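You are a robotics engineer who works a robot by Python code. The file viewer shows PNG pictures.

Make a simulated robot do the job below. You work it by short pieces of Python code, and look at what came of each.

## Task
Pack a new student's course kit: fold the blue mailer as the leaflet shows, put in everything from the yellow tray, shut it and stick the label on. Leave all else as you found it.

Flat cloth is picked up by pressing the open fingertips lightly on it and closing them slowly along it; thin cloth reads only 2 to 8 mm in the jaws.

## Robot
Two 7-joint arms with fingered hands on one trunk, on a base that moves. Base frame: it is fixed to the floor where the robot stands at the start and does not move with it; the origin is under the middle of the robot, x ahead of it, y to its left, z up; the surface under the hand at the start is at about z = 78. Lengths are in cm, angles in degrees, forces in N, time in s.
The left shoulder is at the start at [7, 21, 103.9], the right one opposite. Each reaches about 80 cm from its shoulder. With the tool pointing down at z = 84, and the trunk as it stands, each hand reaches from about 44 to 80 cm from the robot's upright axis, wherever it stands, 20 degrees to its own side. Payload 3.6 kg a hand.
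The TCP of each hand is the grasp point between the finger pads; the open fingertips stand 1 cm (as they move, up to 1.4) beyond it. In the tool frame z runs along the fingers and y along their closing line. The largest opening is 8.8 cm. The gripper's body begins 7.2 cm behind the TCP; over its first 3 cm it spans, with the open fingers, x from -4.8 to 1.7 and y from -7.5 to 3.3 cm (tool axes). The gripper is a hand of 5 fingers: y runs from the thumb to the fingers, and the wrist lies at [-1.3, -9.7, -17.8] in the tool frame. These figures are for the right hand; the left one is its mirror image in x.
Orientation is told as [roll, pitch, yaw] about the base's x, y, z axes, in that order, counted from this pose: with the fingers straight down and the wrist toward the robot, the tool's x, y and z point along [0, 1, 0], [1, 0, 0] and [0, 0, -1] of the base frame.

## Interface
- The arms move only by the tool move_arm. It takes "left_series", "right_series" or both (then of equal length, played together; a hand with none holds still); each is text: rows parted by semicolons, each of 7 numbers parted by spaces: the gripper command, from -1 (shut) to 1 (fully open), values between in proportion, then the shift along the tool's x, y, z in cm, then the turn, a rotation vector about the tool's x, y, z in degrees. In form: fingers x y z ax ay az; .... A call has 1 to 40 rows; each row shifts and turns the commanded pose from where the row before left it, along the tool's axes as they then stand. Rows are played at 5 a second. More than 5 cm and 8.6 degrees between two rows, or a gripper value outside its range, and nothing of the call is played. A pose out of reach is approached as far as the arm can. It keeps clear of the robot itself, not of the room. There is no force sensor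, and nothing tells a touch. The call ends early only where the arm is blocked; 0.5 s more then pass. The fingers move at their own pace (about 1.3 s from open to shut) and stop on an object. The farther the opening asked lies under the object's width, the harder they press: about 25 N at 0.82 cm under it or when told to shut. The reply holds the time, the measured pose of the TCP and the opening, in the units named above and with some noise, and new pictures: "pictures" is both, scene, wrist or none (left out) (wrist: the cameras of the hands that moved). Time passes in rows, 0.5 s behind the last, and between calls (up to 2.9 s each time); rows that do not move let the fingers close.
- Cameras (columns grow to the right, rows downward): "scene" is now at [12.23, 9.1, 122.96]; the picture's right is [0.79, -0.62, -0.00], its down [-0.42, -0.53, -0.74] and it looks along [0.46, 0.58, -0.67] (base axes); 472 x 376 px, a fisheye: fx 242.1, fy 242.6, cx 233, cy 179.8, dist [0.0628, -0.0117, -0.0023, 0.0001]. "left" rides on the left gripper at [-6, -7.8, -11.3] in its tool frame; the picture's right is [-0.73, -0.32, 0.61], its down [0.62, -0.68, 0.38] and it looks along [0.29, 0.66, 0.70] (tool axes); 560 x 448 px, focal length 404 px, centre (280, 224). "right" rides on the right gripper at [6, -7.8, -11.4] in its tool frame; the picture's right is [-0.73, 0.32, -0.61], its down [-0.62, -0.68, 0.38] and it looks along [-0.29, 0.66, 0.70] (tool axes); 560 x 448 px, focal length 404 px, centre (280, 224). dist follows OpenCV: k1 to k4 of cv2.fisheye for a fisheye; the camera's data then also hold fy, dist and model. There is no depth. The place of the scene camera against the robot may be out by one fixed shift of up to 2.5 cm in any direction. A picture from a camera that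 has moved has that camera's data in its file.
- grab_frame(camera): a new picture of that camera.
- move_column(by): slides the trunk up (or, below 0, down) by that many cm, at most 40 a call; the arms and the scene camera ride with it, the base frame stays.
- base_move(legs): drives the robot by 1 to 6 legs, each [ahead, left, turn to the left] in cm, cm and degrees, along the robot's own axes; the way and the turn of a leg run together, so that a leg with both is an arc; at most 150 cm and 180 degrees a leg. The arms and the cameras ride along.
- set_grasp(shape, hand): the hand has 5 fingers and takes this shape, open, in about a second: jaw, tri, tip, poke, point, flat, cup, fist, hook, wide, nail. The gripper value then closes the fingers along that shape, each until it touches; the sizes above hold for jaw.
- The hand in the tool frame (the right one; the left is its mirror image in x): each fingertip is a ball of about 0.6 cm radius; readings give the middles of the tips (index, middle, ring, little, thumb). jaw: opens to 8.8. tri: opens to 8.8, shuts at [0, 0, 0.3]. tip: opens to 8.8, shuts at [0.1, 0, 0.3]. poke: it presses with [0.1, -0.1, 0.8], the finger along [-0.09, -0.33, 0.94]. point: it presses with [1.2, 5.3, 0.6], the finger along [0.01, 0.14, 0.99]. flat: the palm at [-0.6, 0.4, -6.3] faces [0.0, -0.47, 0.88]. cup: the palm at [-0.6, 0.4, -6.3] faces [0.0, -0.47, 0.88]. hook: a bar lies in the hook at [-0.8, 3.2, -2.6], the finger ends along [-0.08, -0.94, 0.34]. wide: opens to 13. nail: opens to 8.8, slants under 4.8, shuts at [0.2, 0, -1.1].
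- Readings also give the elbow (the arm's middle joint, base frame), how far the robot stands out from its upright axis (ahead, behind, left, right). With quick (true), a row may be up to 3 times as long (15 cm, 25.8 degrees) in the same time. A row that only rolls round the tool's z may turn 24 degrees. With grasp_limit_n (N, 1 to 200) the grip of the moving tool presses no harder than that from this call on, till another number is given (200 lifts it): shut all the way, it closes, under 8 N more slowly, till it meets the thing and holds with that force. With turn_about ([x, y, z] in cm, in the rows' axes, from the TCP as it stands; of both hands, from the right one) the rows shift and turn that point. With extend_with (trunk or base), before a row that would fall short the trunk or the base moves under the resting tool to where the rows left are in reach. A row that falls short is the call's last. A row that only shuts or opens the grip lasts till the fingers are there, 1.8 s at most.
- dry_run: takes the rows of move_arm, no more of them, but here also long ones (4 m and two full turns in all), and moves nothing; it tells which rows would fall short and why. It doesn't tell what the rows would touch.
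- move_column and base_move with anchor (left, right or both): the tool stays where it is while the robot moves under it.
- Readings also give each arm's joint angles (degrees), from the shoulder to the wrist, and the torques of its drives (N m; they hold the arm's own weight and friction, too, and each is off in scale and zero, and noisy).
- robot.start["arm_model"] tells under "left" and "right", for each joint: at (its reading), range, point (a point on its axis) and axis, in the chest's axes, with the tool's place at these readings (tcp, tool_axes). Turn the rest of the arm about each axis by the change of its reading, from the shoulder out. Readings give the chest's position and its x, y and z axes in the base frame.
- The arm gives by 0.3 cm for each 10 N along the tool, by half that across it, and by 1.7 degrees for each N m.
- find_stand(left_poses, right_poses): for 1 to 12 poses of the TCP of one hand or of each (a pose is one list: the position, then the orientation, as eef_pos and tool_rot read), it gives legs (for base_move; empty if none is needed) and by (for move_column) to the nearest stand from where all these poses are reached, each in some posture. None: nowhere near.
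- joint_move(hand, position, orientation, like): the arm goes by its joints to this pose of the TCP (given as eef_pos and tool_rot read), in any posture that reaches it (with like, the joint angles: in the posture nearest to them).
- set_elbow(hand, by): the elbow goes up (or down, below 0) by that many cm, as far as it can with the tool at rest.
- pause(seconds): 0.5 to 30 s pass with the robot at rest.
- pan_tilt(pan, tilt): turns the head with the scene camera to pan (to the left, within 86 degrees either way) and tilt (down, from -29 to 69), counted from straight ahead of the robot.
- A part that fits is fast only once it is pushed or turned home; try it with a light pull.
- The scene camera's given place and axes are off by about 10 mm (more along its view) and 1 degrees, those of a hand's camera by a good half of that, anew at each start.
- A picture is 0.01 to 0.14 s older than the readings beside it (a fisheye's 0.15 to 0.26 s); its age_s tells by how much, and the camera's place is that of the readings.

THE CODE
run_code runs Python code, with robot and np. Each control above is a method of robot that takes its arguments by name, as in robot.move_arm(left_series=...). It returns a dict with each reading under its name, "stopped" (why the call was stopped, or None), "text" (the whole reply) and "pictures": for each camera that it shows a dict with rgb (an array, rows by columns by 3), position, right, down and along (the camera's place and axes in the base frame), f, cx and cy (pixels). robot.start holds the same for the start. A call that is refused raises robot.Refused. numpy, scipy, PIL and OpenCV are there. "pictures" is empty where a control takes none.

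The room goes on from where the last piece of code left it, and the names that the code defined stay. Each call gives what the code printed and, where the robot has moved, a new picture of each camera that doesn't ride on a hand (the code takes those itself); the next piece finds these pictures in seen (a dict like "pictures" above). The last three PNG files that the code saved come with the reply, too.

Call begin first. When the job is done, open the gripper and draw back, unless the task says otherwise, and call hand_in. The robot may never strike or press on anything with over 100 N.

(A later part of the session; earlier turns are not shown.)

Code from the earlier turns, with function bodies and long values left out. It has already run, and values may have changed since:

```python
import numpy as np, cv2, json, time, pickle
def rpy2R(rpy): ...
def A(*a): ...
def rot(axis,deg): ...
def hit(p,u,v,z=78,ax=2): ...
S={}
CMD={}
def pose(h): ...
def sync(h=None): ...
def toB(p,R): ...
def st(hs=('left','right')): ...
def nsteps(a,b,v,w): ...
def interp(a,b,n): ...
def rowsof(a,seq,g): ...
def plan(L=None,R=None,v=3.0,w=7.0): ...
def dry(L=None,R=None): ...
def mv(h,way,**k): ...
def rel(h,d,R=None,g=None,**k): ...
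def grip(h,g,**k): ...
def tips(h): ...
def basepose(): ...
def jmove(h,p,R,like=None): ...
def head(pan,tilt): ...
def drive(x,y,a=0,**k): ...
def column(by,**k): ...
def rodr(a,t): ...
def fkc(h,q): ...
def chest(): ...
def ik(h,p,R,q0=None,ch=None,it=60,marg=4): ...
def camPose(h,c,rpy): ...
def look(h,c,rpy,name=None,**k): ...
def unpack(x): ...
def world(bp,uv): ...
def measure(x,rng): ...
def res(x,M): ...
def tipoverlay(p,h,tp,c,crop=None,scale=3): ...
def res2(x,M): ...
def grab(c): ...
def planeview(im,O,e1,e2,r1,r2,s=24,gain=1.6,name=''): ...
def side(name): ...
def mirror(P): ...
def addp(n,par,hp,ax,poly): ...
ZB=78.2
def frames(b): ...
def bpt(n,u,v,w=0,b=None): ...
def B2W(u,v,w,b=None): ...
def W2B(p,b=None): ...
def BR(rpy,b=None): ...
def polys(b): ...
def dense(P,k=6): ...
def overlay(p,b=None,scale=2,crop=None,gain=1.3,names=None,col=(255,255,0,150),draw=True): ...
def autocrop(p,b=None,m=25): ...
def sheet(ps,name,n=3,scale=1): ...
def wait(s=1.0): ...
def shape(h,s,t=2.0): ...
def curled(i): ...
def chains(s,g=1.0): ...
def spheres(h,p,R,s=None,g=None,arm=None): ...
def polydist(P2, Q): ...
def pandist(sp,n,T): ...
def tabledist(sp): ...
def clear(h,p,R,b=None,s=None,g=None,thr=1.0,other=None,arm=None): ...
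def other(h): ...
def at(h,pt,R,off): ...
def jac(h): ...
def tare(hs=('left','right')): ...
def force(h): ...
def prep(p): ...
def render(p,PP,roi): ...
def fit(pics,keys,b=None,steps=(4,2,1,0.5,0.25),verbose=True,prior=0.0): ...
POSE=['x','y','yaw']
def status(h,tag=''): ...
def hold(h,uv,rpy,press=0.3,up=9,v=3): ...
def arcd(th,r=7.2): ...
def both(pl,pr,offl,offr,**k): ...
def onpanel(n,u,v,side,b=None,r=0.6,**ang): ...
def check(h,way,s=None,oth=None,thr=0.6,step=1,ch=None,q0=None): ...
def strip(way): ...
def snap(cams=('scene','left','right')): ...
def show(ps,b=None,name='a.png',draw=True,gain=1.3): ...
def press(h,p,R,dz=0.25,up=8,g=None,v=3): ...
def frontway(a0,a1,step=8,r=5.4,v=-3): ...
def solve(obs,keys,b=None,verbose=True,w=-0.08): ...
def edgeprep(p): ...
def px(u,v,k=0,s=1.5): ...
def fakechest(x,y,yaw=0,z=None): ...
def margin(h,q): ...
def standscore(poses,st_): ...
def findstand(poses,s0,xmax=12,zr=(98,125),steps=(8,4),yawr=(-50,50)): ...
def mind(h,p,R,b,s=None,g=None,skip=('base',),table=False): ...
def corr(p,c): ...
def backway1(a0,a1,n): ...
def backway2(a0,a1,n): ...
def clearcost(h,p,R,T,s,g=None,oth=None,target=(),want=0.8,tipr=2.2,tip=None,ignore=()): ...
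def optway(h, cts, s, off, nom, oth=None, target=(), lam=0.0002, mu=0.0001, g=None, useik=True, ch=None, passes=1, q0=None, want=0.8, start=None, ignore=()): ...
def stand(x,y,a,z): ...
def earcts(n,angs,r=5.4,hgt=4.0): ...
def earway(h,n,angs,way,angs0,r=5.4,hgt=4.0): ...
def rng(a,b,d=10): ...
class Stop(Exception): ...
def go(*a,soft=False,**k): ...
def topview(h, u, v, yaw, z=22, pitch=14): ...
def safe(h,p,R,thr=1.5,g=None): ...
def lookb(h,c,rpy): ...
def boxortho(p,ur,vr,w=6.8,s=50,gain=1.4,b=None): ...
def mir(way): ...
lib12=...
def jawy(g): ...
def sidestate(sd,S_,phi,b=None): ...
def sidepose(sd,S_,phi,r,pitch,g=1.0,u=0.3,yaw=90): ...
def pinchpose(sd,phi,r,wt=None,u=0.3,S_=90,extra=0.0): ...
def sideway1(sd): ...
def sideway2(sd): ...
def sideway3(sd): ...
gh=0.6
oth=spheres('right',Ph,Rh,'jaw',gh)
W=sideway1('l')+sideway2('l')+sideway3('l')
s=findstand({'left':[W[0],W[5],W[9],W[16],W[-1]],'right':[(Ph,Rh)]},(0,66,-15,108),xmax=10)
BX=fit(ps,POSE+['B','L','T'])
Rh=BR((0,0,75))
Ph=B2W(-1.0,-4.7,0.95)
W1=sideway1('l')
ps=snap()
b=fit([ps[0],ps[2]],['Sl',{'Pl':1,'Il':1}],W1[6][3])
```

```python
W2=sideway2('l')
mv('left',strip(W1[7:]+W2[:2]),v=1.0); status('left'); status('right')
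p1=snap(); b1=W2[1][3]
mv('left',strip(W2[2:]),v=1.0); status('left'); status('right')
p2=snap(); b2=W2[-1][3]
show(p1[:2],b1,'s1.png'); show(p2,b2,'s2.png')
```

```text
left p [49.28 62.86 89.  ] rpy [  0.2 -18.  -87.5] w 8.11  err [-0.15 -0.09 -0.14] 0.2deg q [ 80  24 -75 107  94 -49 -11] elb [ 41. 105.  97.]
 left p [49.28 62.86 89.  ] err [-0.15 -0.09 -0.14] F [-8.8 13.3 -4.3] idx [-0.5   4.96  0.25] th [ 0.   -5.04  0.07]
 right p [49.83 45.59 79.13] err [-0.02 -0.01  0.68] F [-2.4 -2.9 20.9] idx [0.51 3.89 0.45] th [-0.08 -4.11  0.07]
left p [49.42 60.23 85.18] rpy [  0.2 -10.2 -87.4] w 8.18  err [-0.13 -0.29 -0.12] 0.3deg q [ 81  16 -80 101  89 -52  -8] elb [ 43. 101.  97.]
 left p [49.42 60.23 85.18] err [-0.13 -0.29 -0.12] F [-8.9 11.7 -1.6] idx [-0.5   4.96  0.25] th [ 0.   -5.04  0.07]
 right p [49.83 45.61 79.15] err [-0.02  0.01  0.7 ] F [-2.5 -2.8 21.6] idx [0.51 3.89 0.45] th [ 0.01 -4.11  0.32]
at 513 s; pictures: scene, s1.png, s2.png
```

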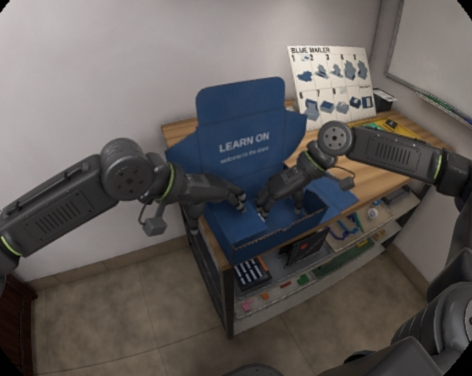

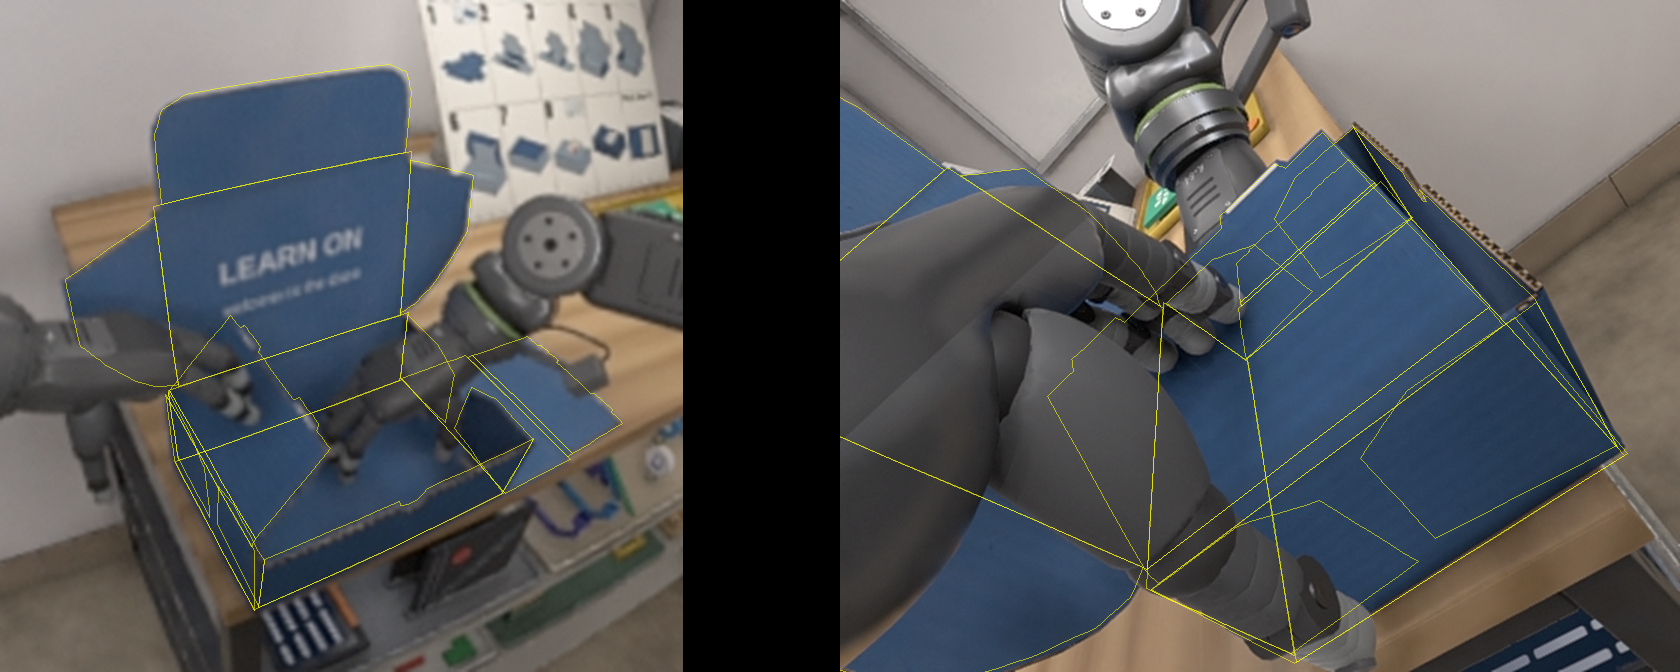

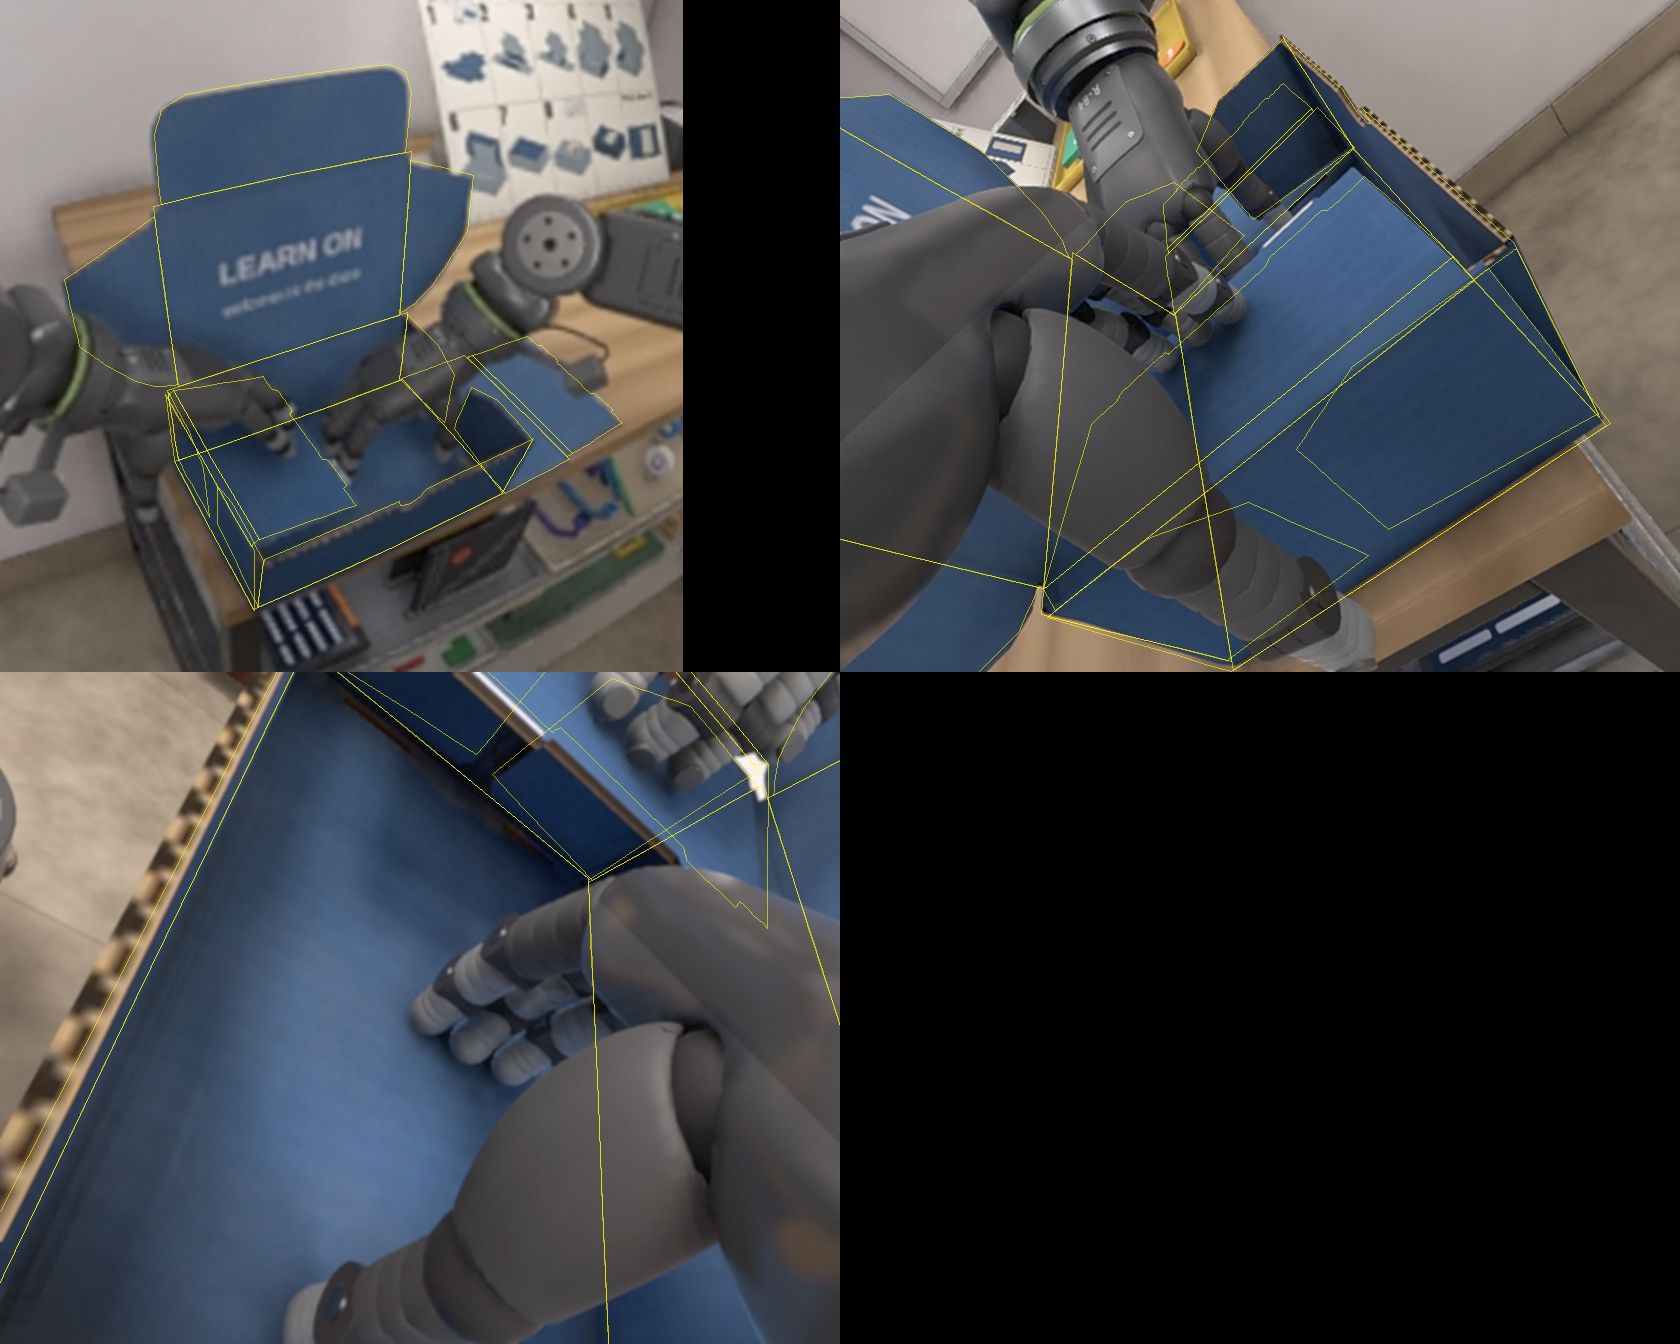

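```python
def sideway3(sd,phis=(104,116,128,138,148,157,165,172,180)):
    return [pinchpose(sd,phi,5.0,extra=np.interp(phi,[104,130,165,180],[0.25,0.45,0.25,0.1])) for phi in phis]
def slow(way,k=2):
    out=[]
    for w in way: out+= [w[:3]]*k
    return out
W3=sideway3('l')
tr=[sidepose('l',90,101,5.0,-10,g) for g in (0.8,0.6,0.42)]
mv('left',slow(tr+W3[:1]),v=1.0); status('left'); status('right')
mv('left',slow(W3[1:5]),v=1.0); status('left'); status('right'); print(S['left_fingertips'],W3[4][2])
p2=snap(); show(p2,W3[4][3],'s2.png')
```

```text
left p [49.56 58.76 84.88] rpy [  0.1 -12.9 -87.5] w 4.75  err [-0.06 -0.16 -0.17] 0.2deg q [ 80  15 -81 100  88 -48  -8] elb [ 43. 100.  97.]
 left p [49.56 58.76 84.88] err [-0.06 -0.16 -0.17] F [-9.3 14.3 -0.6] idx [-0.49  3.    0.3 ] th [ 0.09 -2.88  0.2 ]
 right p [49.82 45.63 79.15] err [-0.03  0.03  0.7 ] F [-2.  -2.9 20.6] idx [0.51 3.89 0.45] th [ 0.01 -4.11  0.32]
left p [49.37 59.42 82.15] rpy [  0.1  -0.1 -87.4] w 3.26  err [-0.21 -0.28 -0.06] 0.2deg q [ 84  10 -85  95  88 -57  -6] elb [44. 98. 98.]
 left p [49.37 59.42 82.15] err [-0.21 -0.28 -0.06] F [-7.6 10.6 -1.3] idx [-0.51  2.39  0.37] th [-0.07 -2.05  0.23]
 right p [49.82 45.6  79.15] err [-0.03  0.    0.7 ] F [-2.4 -1.9 21.1] idx [0.51 3.89 0.45] th [ 0.01 -4.11  0.32]
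[[-0.51, 2.39, 0.37], [0.92, 2.44, 0.31], [2.26, 2.23, 0.02], [3.67, 2.04, -1.0], [-0.07, -2.05, 0.23]] -0.11556425531082326
at 519 s; pictures: scene, s2.png
```

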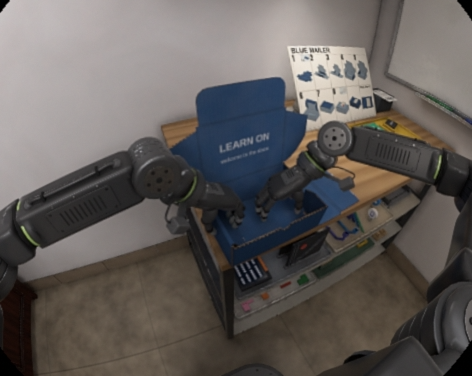

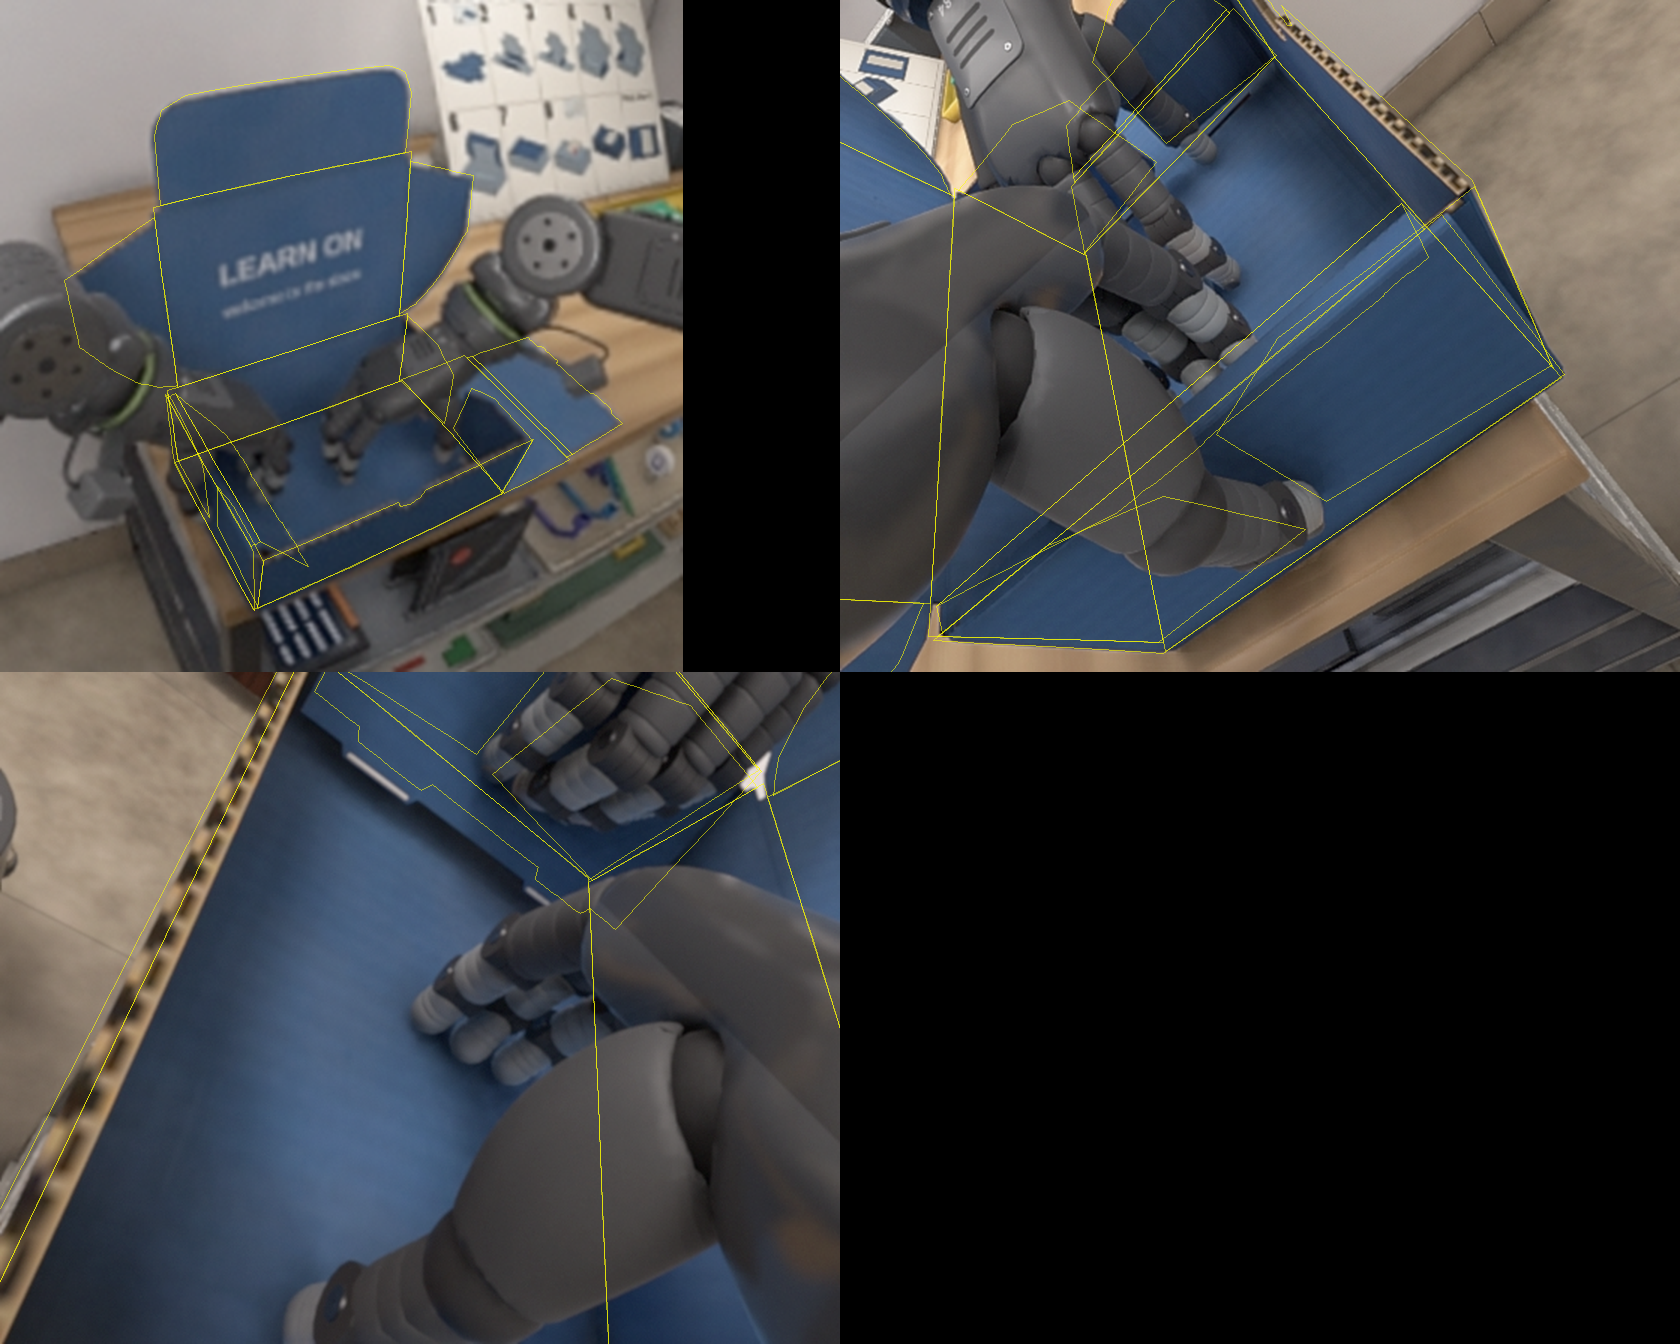

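```python
mv('left',slow(W3[5:]),v=1.0,grasp_limit_n=15); status('left'); status('right'); print(S['left_fingertips'],S['left_gripper_width'])
p1=grab('right')
grip('left',-1); wait(1); status('left'); print(S['left_fingertips'],S['left_gripper_width'])
p2=snap(); sheet([overlay(p1,W3[-1][3],3,(150,0,450,200),draw=False,gain=1.8),overlay(p2[2],W3[-1][3],3,(150,0,450,200),draw=False,gain=1.8)],'s1.png',2); show(p2[:2],W3[-1][3],'s2.png')
```

```text
left p [49.4  60.25 80.98] rpy [  0.2  -0.7 -87.6] w 2.45  err [-0.13 -0.59  0.13] 0.8deg q [ 82  12 -86  97  87 -56  -7] elb [43. 99. 97.]
 left p [49.4  60.25 80.98] err [-0.13 -0.59  0.13] F [-6.4  0.7  5.4] idx [-0.42  1.9   0.31] th [-0.02 -1.22  0.1 ]
 right p [49.91 45.62 79.11] err [0.07 0.02 0.66] F [-1.7 -0.9 20.6] idx [0.53 3.96 0.38] th [ 0.01 -4.12  0.14]
[[-0.42, 1.9, 0.31], [0.82, 1.91, 0.19], [2.29, 1.72, 0.02], [3.61, 1.58, -0.97], [-0.02, -1.22, 0.1]] 2.45
left p [49.39 60.26 81.  ] rpy [  0.2  -0.6 -87.7] w 2.37  err [-0.14 -0.57  0.15] 0.7deg q [ 82  12 -86  97  87 -56  -7] elb [43. 99. 97.]
 left p [49.39 60.26 81.  ] err [-0.14 -0.57  0.15] F [-6.9  1.   5.6] idx [-0.42  1.9   0.31] th [-0.02 -1.22  0.1 ]
[[-0.42, 1.9, 0.31], [0.9, 1.94, 0.31], [2.29, 1.72, 0.02], [3.61, 1.58, -0.97], [-0.02, -1.22, 0.1]] 2.37
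at 522 s; pictures: scene, s1.png, s2.png
```

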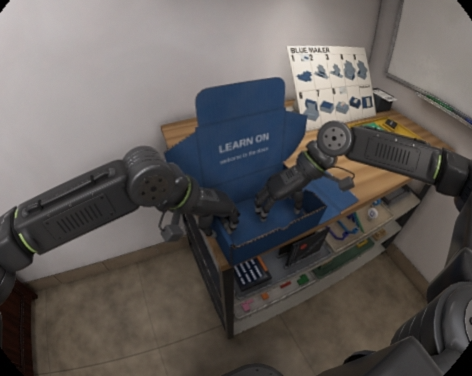

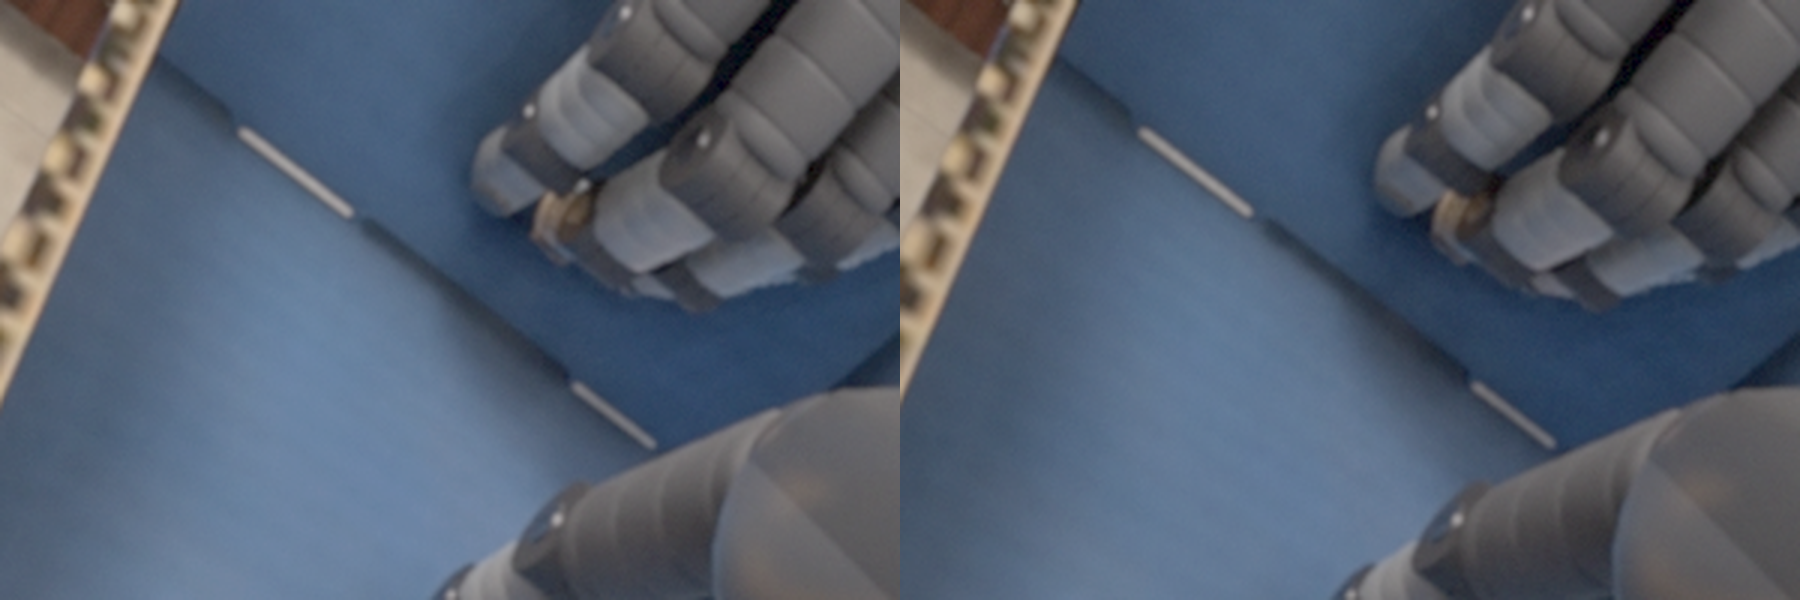

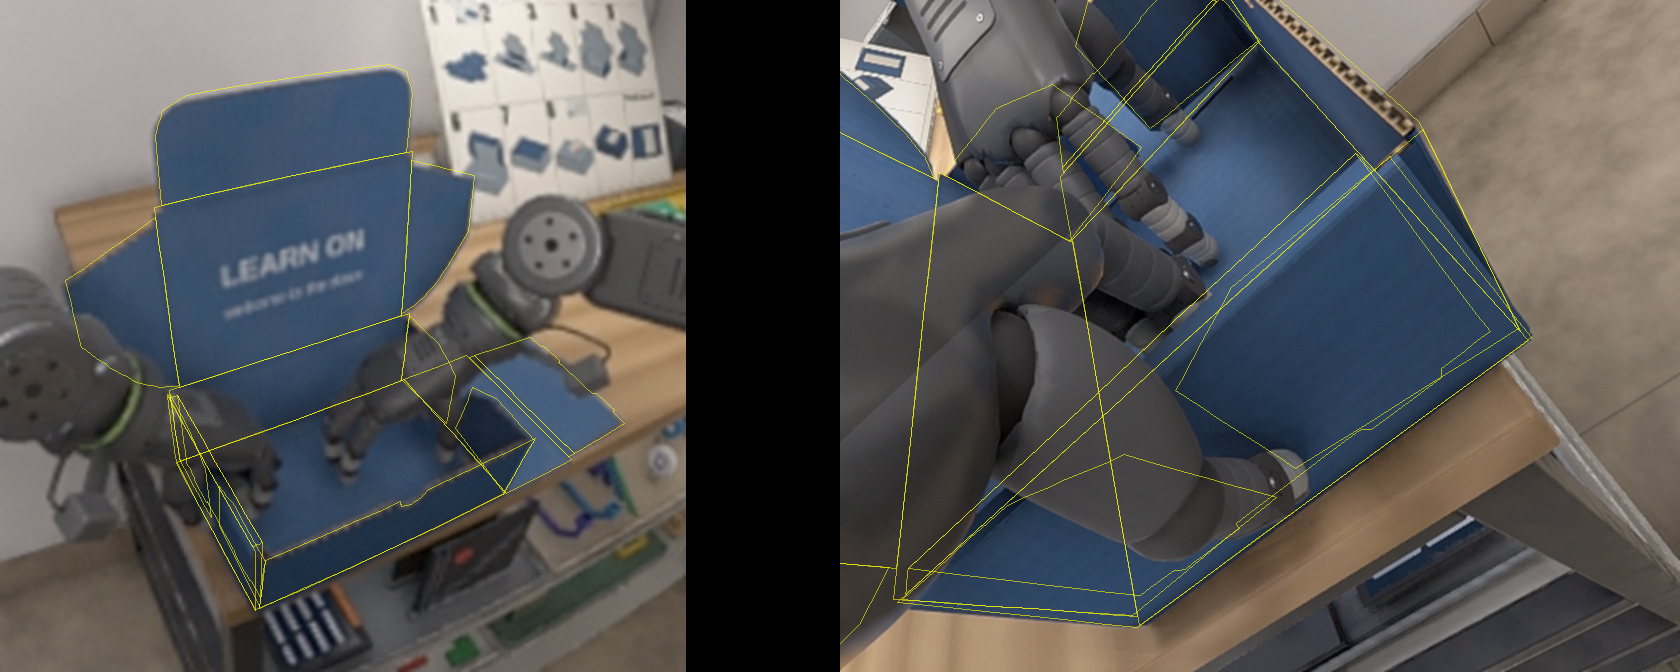

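```python
print(W2B(hit(p2[2],249,57,ZB+0.05)),W2B(hit(p2[2],355,138,ZB+0.05)), W2B(tips('left')))
grip('left',-1,grasp_limit_n=200); wait(1.5); status('left'); print(S['left_fingertips'],S['left_gripper_width'])
p3=snap(); sheet([overlay(p2[2],W3[-1][3],3,(150,0,450,200),draw=False,gain=1.8),overlay(p3[2],W3[-1][3],3,(150,0,450,200),draw=False,gain=1.8)],'s1.png',2); overlay(p3[1],W3[-1][3],4,(250,0,560,300),draw=False,gain=1.6).save('s2.png')
```

```text
[-3.82  7.78  0.05] [3.69 7.84 0.05] [[-1.2   8.07  2.51]
 [ 0.12  8.02  2.51]
 [ 1.51  8.23  2.81]
 [ 2.83  8.37  3.8 ]
 [-0.78 11.19  2.69]]
left p [49.23 60.42 81.02] rpy [  0.2  -0.5 -87.6] w 1.95  err [-0.3  -0.41  0.17] 0.6deg q [ 82  12 -86  97  87 -56  -7] elb [43. 99. 97.]
 left p [49.53 60.69 80.85] err [-0.   -0.14  0.  ] F [-6.1 12.5  2.3] idx [-0.62  0.93  0.19] th [-0.1  -0.56 -0.05]
[[-0.62, 0.93, 0.19], [0.9, 1.08, 0.12], [2.35, 1.13, -0.05], [3.54, 1.13, -1.0], [-0.1, -0.56, -0.05]] 1.14
at 525 s; pictures: scene, s1.png, s2.png
```

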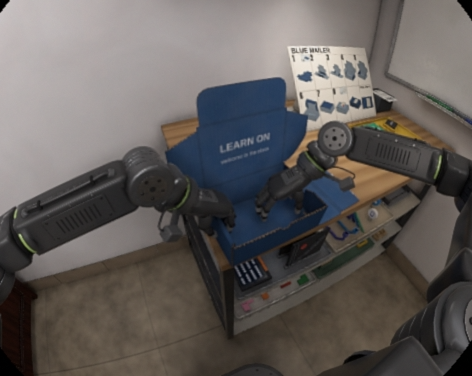

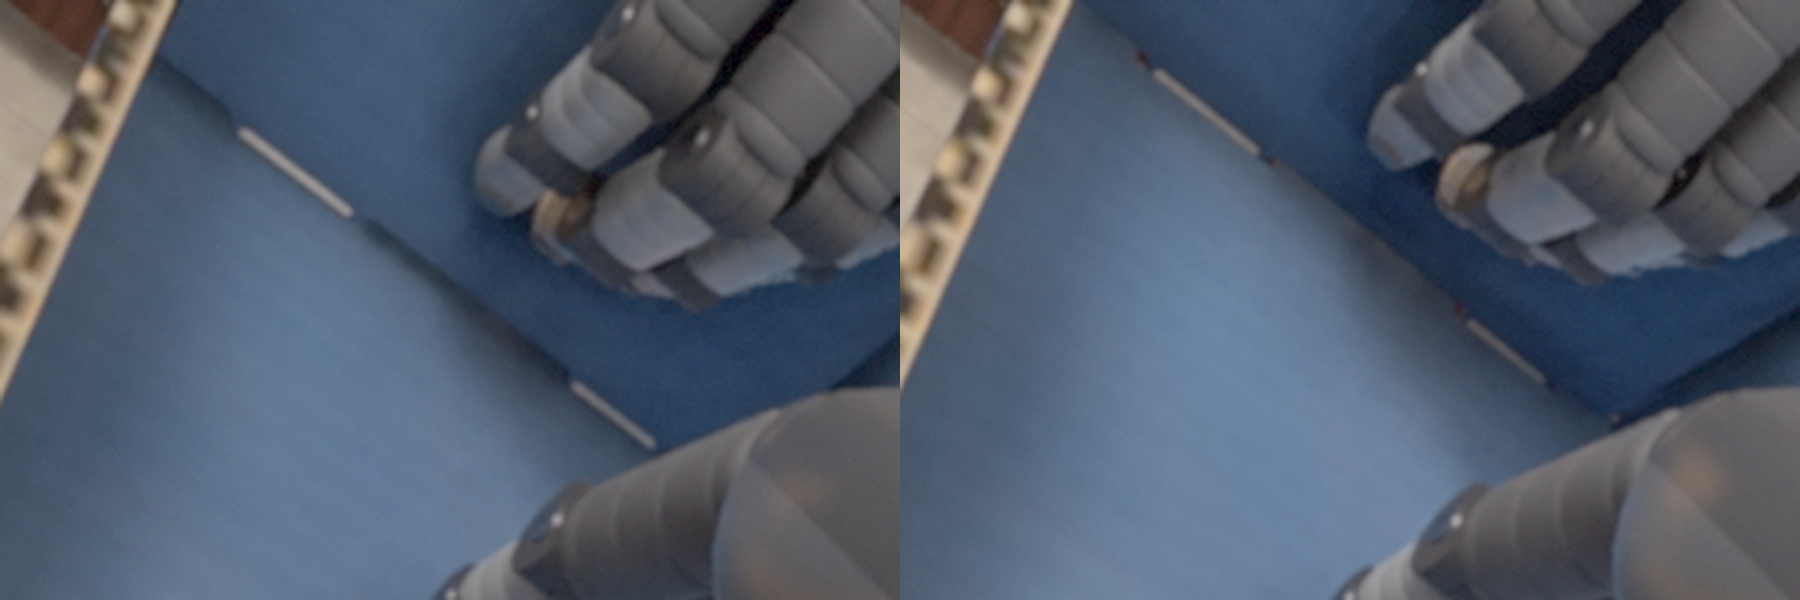

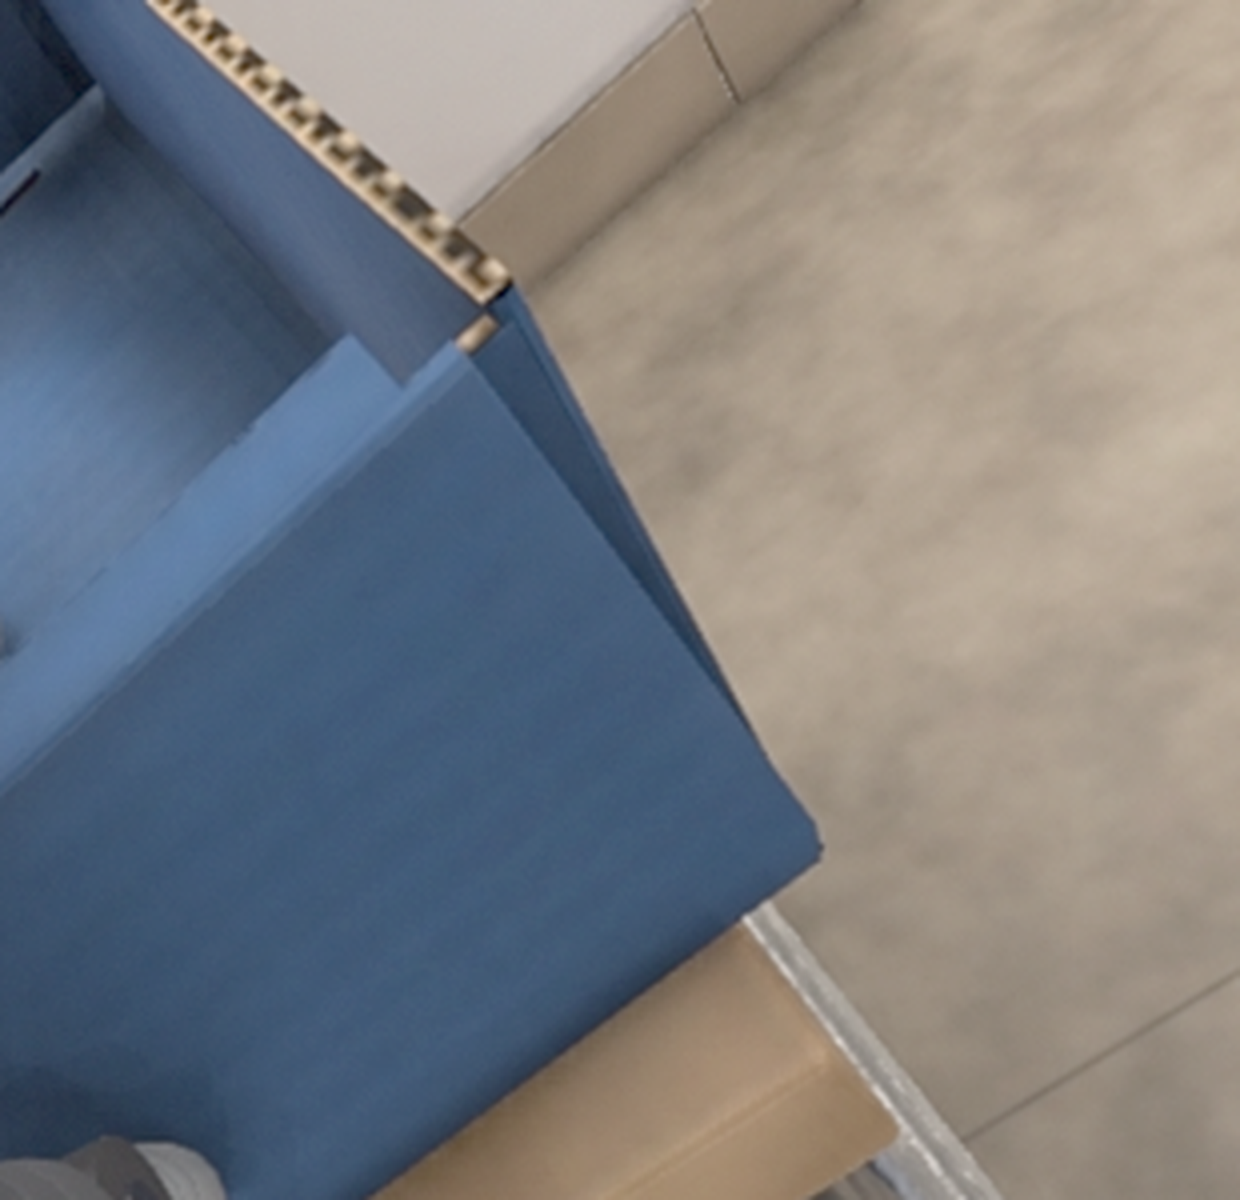

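```python
print(W2B(hit(p3[2],252.3,37,ZB+0.05)))
wait(2); print(S['left_fingertips'],S['left_gripper_width']); q1=grab('right')
grip('left',-0.3); wait(1.5); status('left'); q2=grab('right'); l=grab('left')
sheet([overlay(q,None,4,(180,0,400,150),draw=False,gain=1.8) for q in (q1,q2)],'s1.png',2); overlay(l,W3[-1][3],2,gain=1.6).save('s2.png')
```

```text
[-3.92  9.76  0.05]
[[-0.7, 0.87, 0.22], [0.85, 1.0, 0.15], [2.35, 1.13, -0.05], [3.54, 1.13, -1.0], [-0.07, -0.65, 0.05]] 1.21
left p [49.35 60.61 80.69] rpy [  0.   -0.2 -87.5] w 3.12  err [-0.18 -0.22 -0.16] 0.3deg q [ 82  12 -86  97  87 -56  -7] elb [43. 99. 97.]
 left p [49.35 60.62 80.68] err [-0.18 -0.21 -0.17] F [-8.3  9.8 -3.9] idx [-0.57  2.08  0.35] th [-0.05 -2.31  0.12]
at 530 s; pictures: scene, s1.png, s2.png
```

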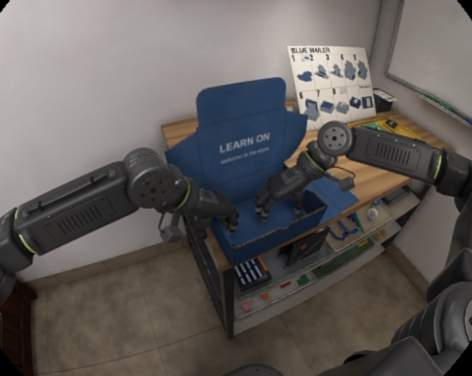

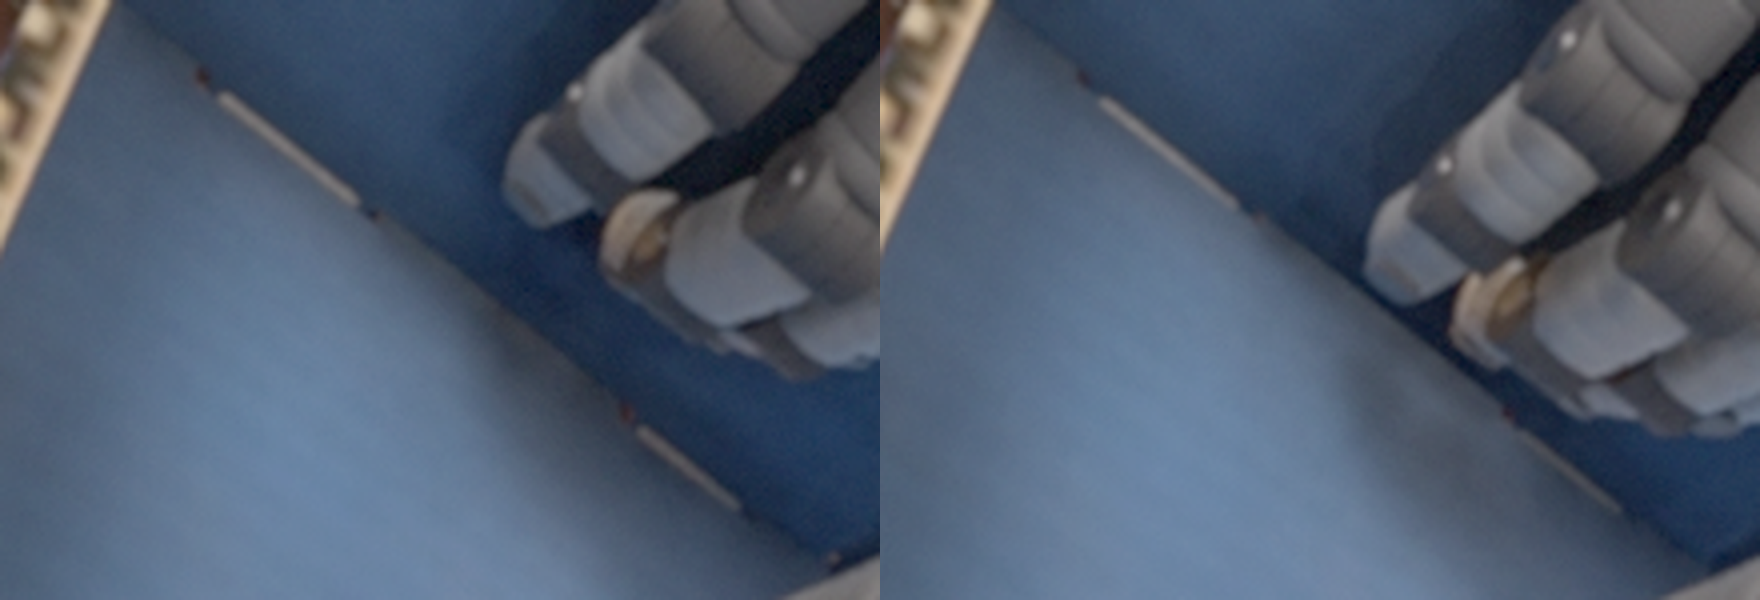

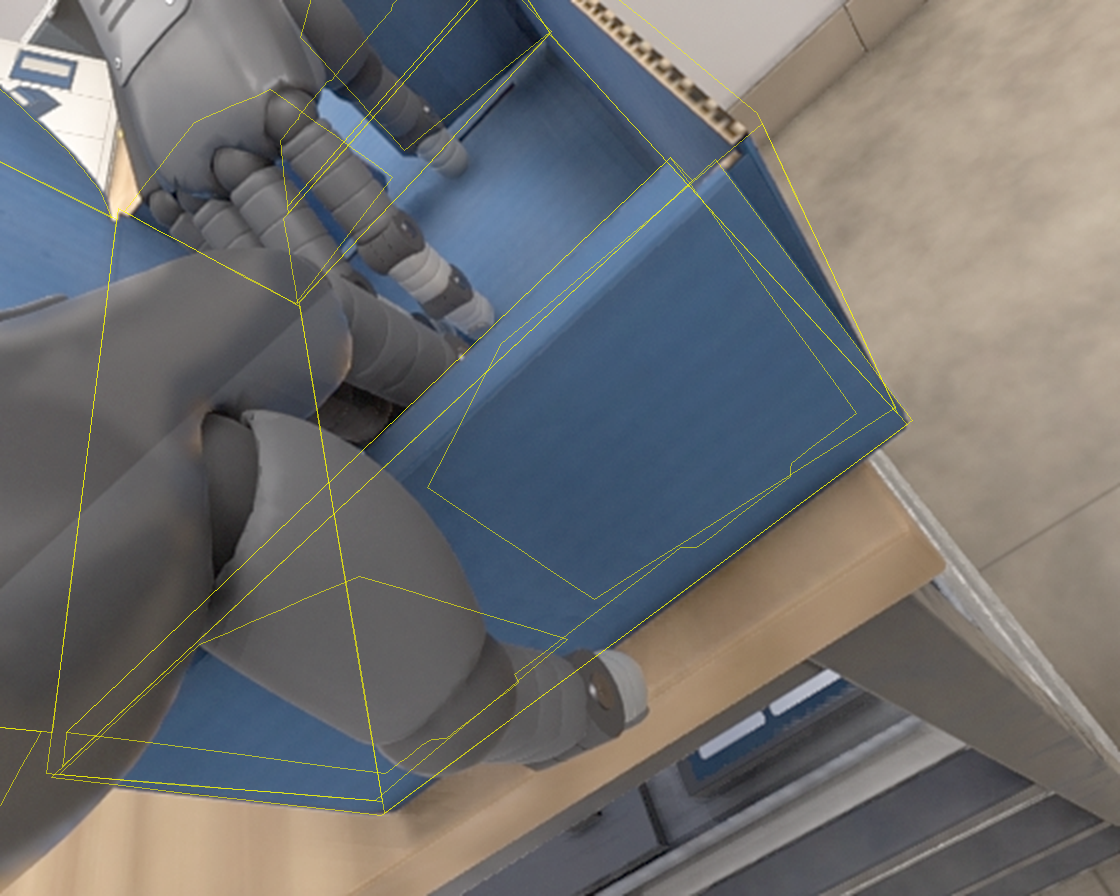

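```python
BX.update(Sl=90,Pl=90,Il=90,F=86)
go(R=(CMD['right'][0]+A(0,0,11.5),None),v=2,quiet=True)
go(R=(A(42,22,97),rpy2R([0,0,50])),quiet=True)
rel('left',(0,0,1.5),quiet=True)
grip('left',-1,grasp_limit_n=15,quiet=True); wait(1)
p0,R0_=CMD['left']; Rn=rot([0,0,1],-6)@R0_; pn=p0+A(-2.3,-11.5,0)
print(ik('left',pn,Rn)[:3])
mv('left',(pn,Rn),v=0.8); status('left')
grip('left',-0.2,quiet=True); wait(0.5); rel('left',(0,0,9),v=2,quiet=True)
mv('left',(A(42,62,97),rpy2R([0,0,-60])),quiet=True)
drive(-8,34,0); column(106-S['chest position'][2]); head(0,40)
ps=snap(); BX.update(x=47.2,y=38.9,yaw=-3); BX=fit(ps,POSE); BX=fit(ps,POSE+['B','L','T']); show(ps)
```

```text
(array([ 86.97,  -7.91, -88.41,  78.32,  93.5 , -54.7 , -11.4 ]), np.float64(2.161031364628563e-14), np.float64(2.2355002552702566e-14))
left p [47.01 49.25 82.08] rpy [ -0.    0.2 -93.3] w 0.55  err [-0.22 -0.08 -0.27] 0.2deg q [ 84  -8 -85  78  90 -58 -10] elb [43. 88. 98.]
 left p [47.01 49.25 82.08] err [-0.22 -0.08 -0.27] F [-7.  12.7 -4. ] idx [-0.53  0.78  0.34] th [-0.15 -0.9   0.17]
base [-7.93 34.58  0.7 ] None
chest [-19.52, 29.13, 105.89] None
fit 5157 {'x': 48.95, 'y': 39.09, 'yaw': 7.4, 'z': 78.2, 'F': 86.0, 'B': 86.0, 'L': -2.0, 'T': 4.0, 'Fl': 90.5, 'Bl': 89.0, 'Wl': 6.0, 'Sl': 90.0, 'Pl': 90.0, 'Il': 90.0, 'Fr': 90.0, 'Br': 91.0}
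fit 5533 {'x': 48.95, 'y': 39.09, 'yaw': 7.4, 'z': 78.2, 'F': 86.0, 'B': 86.5, 'L': 0.5, 'T': 4.0, 'Fl': 90.5, 'Bl': 89.0, 'Wl': 6.0, 'Sl': 90.0, 'Pl': 90.0, 'Il': 90.0, 'Fr': 90.0, 'Br': 91.0}
at 553 s; pictures: scene, a.png
```

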